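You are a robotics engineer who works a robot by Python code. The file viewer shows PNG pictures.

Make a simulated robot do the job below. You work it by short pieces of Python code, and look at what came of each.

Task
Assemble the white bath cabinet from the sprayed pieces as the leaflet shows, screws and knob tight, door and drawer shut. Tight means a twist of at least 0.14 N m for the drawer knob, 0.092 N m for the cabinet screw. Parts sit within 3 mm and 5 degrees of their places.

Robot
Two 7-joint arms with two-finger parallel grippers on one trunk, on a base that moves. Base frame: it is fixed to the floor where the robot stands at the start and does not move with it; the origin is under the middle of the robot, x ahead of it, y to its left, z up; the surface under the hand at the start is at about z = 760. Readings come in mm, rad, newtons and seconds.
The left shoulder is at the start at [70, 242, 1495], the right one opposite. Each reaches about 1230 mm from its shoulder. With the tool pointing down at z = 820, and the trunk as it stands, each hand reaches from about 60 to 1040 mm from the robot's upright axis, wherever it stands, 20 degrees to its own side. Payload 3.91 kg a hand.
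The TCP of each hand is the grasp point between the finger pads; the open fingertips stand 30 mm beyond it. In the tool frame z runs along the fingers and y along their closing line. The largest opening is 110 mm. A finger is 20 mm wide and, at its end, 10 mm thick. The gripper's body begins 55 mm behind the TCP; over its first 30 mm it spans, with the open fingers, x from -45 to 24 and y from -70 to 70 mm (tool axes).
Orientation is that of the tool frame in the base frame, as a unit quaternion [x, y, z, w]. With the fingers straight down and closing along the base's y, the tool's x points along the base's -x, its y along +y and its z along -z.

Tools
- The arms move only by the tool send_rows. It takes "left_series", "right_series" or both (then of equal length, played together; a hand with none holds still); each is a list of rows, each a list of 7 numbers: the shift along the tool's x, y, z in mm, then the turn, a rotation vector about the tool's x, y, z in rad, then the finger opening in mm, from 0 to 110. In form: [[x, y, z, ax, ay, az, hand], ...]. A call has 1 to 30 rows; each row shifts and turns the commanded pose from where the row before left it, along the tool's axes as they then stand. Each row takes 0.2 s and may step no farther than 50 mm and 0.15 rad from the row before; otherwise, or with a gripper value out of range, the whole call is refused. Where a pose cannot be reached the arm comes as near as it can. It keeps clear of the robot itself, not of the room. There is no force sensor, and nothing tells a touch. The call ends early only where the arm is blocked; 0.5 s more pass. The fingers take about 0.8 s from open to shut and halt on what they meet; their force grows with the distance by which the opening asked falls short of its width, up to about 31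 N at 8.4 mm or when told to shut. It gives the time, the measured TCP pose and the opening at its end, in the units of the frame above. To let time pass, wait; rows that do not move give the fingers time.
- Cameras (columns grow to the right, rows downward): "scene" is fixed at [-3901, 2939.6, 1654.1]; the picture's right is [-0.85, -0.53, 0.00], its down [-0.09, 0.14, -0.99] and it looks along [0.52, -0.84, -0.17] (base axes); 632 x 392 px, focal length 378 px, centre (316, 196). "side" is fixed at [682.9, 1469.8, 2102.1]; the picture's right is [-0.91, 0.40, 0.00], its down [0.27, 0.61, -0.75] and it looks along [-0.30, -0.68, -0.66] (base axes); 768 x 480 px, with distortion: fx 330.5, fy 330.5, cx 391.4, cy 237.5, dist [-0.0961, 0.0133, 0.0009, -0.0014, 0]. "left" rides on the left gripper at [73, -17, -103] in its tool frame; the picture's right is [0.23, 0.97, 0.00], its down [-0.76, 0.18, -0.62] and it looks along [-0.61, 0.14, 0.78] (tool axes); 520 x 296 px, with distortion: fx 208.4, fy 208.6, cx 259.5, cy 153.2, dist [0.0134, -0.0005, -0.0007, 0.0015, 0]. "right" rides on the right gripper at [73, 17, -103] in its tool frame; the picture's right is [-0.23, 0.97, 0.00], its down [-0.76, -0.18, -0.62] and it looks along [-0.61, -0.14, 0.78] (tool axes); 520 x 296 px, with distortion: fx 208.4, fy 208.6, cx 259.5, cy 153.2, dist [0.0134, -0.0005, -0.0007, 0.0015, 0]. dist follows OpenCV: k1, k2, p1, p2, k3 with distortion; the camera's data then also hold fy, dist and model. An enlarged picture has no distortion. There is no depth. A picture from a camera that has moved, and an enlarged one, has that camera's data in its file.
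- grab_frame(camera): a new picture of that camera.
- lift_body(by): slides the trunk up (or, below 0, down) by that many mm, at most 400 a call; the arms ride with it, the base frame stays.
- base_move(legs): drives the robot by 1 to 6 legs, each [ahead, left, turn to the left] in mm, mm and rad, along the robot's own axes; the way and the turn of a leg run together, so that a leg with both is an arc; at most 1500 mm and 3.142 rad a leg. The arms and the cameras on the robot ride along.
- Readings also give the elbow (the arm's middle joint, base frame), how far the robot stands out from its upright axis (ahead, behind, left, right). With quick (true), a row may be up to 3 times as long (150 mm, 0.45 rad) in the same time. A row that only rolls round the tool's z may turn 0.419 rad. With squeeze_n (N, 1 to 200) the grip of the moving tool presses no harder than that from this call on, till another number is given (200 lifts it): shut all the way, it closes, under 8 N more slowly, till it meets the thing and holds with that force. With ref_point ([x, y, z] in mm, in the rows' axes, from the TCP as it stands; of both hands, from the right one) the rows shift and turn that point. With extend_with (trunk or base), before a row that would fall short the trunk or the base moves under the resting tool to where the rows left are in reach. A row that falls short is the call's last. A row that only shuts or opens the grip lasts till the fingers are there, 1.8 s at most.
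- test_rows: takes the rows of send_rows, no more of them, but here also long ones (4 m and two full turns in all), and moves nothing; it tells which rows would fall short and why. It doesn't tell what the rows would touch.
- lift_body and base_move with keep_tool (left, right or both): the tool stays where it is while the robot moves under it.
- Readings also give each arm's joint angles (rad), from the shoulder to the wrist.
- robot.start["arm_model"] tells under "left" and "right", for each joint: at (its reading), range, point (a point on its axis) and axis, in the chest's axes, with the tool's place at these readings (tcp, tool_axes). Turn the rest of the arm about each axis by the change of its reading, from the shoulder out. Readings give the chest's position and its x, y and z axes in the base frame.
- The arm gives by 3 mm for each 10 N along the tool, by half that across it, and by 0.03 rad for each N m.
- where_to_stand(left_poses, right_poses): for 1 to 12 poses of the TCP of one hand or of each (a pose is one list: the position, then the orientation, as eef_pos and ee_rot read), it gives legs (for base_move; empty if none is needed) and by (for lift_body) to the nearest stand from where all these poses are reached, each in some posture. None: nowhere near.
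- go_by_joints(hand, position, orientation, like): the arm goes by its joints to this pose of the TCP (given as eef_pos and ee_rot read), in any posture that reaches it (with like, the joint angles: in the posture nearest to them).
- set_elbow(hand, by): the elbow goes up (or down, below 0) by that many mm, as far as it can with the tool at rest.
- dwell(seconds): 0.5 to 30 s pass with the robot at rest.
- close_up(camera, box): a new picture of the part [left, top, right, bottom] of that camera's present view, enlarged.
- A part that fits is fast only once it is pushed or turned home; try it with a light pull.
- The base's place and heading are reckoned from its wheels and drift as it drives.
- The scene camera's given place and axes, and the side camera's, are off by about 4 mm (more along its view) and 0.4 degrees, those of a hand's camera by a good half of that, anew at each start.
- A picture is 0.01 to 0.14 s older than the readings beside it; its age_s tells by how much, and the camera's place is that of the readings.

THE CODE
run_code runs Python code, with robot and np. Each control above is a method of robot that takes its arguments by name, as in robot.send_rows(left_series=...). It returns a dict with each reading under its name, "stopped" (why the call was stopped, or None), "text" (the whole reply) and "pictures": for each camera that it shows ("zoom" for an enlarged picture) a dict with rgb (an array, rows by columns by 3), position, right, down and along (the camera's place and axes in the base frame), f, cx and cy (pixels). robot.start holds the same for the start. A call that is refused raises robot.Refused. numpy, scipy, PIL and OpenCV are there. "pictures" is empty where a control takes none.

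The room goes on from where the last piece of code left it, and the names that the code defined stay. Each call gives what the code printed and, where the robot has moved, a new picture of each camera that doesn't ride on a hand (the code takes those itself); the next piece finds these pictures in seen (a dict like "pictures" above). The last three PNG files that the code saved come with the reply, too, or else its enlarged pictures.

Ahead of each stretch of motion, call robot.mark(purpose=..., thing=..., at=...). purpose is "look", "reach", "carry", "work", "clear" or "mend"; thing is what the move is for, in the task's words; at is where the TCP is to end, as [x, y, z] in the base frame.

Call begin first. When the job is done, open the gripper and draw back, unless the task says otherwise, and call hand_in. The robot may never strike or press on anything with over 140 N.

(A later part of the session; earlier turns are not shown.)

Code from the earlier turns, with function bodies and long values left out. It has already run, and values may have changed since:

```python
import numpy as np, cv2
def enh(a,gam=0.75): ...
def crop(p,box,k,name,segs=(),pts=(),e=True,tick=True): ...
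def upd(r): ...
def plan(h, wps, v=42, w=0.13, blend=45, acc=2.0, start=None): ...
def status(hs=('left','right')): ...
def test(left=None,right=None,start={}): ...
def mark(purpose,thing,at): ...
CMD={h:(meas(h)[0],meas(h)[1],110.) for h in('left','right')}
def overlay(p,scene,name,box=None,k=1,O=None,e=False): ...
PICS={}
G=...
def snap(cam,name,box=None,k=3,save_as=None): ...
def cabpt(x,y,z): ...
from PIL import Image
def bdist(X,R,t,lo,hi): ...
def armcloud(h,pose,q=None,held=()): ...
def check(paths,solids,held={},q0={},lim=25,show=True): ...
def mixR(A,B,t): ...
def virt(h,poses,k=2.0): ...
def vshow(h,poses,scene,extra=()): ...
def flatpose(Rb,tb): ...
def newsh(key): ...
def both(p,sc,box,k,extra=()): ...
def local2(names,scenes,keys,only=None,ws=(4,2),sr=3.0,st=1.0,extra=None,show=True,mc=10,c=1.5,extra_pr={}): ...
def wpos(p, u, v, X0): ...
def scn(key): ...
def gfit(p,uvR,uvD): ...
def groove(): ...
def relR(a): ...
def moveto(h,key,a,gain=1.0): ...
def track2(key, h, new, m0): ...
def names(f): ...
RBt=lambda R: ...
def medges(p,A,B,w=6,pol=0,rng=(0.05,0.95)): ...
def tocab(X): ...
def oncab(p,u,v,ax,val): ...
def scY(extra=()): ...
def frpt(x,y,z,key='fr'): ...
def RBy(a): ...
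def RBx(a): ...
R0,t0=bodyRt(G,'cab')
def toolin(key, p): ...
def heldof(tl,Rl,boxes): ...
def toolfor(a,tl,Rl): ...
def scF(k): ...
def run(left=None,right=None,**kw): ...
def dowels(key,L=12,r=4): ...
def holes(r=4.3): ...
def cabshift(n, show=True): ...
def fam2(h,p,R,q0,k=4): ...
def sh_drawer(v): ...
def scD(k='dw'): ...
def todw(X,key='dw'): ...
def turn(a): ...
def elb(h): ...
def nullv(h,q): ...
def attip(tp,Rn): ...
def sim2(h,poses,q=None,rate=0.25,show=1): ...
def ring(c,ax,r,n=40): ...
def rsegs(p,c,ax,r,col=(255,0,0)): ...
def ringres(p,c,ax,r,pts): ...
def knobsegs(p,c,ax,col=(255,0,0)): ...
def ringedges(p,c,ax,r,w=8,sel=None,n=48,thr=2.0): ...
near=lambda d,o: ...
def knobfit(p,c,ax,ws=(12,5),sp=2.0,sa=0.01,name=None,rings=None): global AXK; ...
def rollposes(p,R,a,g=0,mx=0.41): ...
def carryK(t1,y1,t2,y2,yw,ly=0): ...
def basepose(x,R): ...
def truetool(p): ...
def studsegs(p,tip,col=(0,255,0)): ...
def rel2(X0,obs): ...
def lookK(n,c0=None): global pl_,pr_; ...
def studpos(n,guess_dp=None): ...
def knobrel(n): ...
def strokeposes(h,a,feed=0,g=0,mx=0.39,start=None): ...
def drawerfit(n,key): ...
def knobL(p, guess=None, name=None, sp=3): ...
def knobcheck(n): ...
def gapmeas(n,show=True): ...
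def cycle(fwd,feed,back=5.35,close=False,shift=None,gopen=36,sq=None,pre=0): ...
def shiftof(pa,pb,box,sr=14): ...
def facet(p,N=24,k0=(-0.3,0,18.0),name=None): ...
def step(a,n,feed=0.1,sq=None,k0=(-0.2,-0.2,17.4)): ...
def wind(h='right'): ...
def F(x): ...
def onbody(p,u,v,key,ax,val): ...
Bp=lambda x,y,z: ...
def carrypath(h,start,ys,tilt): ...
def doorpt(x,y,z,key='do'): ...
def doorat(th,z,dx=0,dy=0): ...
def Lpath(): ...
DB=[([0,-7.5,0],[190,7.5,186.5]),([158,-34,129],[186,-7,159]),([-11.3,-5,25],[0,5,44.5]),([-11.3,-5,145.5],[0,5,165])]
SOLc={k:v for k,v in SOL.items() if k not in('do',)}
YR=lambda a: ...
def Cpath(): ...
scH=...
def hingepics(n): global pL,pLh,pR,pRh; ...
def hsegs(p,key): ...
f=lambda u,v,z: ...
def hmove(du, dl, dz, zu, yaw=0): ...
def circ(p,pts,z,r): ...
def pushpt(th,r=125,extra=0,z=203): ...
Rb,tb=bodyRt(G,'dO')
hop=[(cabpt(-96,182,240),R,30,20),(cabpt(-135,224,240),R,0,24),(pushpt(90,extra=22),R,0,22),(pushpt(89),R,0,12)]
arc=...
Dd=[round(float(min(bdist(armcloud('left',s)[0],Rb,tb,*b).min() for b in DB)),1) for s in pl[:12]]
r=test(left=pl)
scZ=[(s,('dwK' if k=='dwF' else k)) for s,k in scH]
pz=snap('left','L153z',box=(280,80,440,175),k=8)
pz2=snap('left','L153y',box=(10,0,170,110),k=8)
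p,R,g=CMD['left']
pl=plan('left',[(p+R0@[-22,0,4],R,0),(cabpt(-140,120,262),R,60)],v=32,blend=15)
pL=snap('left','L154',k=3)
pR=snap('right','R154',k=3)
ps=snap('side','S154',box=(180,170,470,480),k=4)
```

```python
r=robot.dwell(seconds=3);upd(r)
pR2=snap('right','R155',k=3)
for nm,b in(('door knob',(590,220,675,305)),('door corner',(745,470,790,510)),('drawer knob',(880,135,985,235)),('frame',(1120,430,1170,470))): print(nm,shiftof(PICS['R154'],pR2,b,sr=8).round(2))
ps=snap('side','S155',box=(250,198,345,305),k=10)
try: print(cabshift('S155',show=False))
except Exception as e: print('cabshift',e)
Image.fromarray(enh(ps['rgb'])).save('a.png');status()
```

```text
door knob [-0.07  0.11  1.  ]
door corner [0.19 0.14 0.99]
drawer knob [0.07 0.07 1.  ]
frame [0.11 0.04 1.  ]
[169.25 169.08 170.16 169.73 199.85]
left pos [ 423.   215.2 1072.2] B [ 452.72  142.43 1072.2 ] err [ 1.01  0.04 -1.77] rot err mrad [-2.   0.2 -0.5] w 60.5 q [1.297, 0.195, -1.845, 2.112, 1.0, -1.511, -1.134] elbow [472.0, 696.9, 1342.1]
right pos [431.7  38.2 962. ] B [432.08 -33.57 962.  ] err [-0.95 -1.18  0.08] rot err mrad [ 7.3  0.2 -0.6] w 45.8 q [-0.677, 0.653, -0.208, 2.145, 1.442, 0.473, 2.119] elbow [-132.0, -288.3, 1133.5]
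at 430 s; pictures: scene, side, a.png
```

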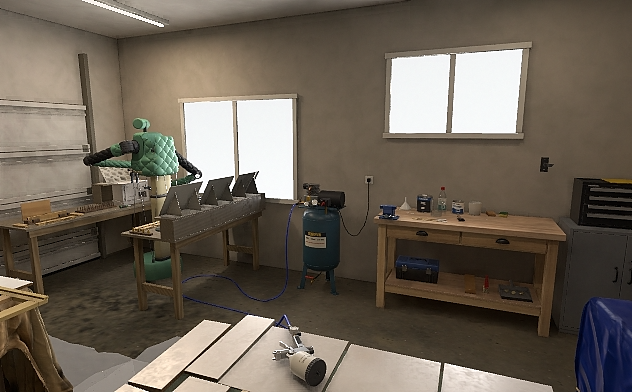

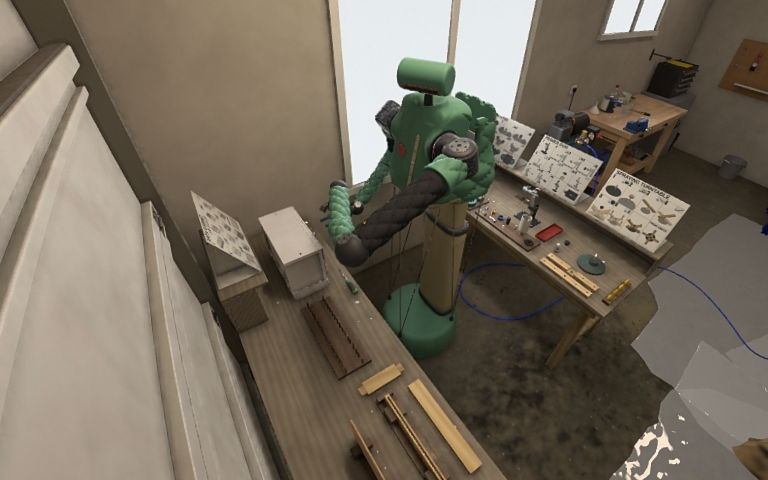

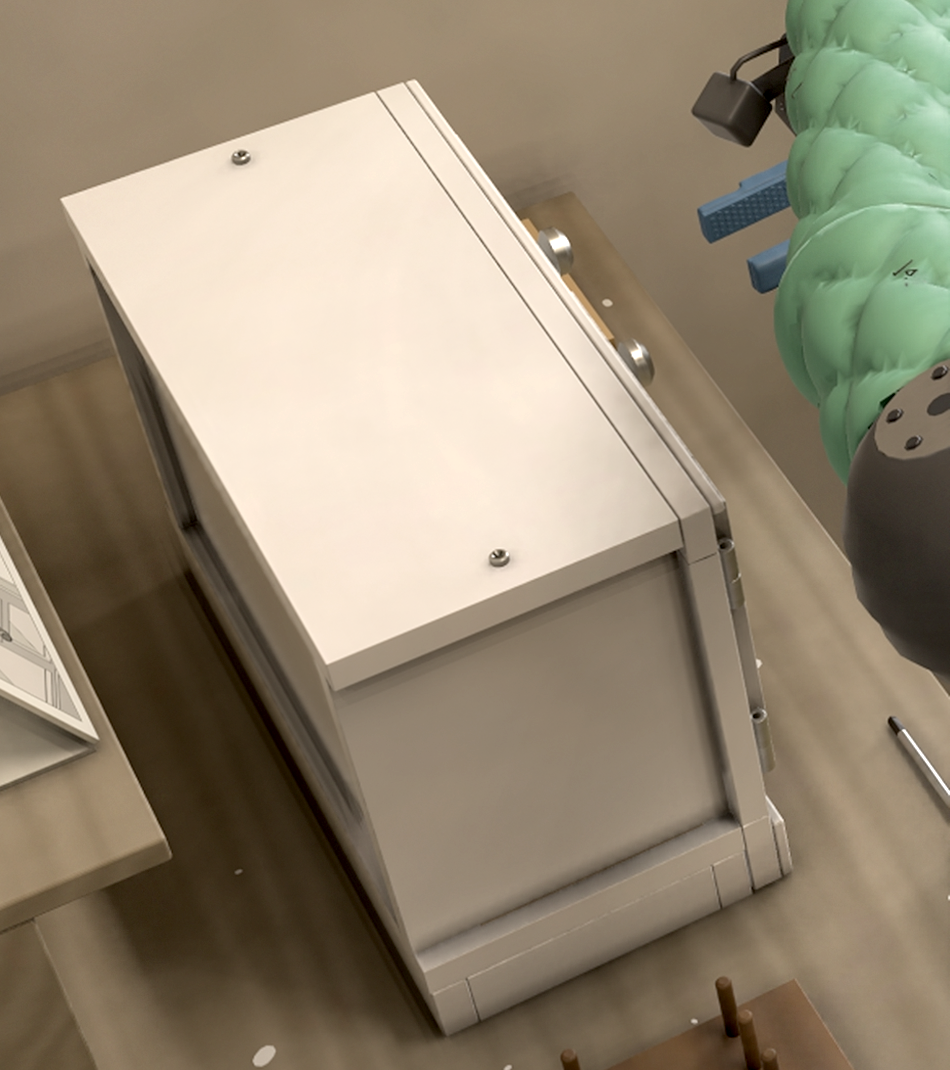

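Request:
hand_in()

```text
Handed in.
```

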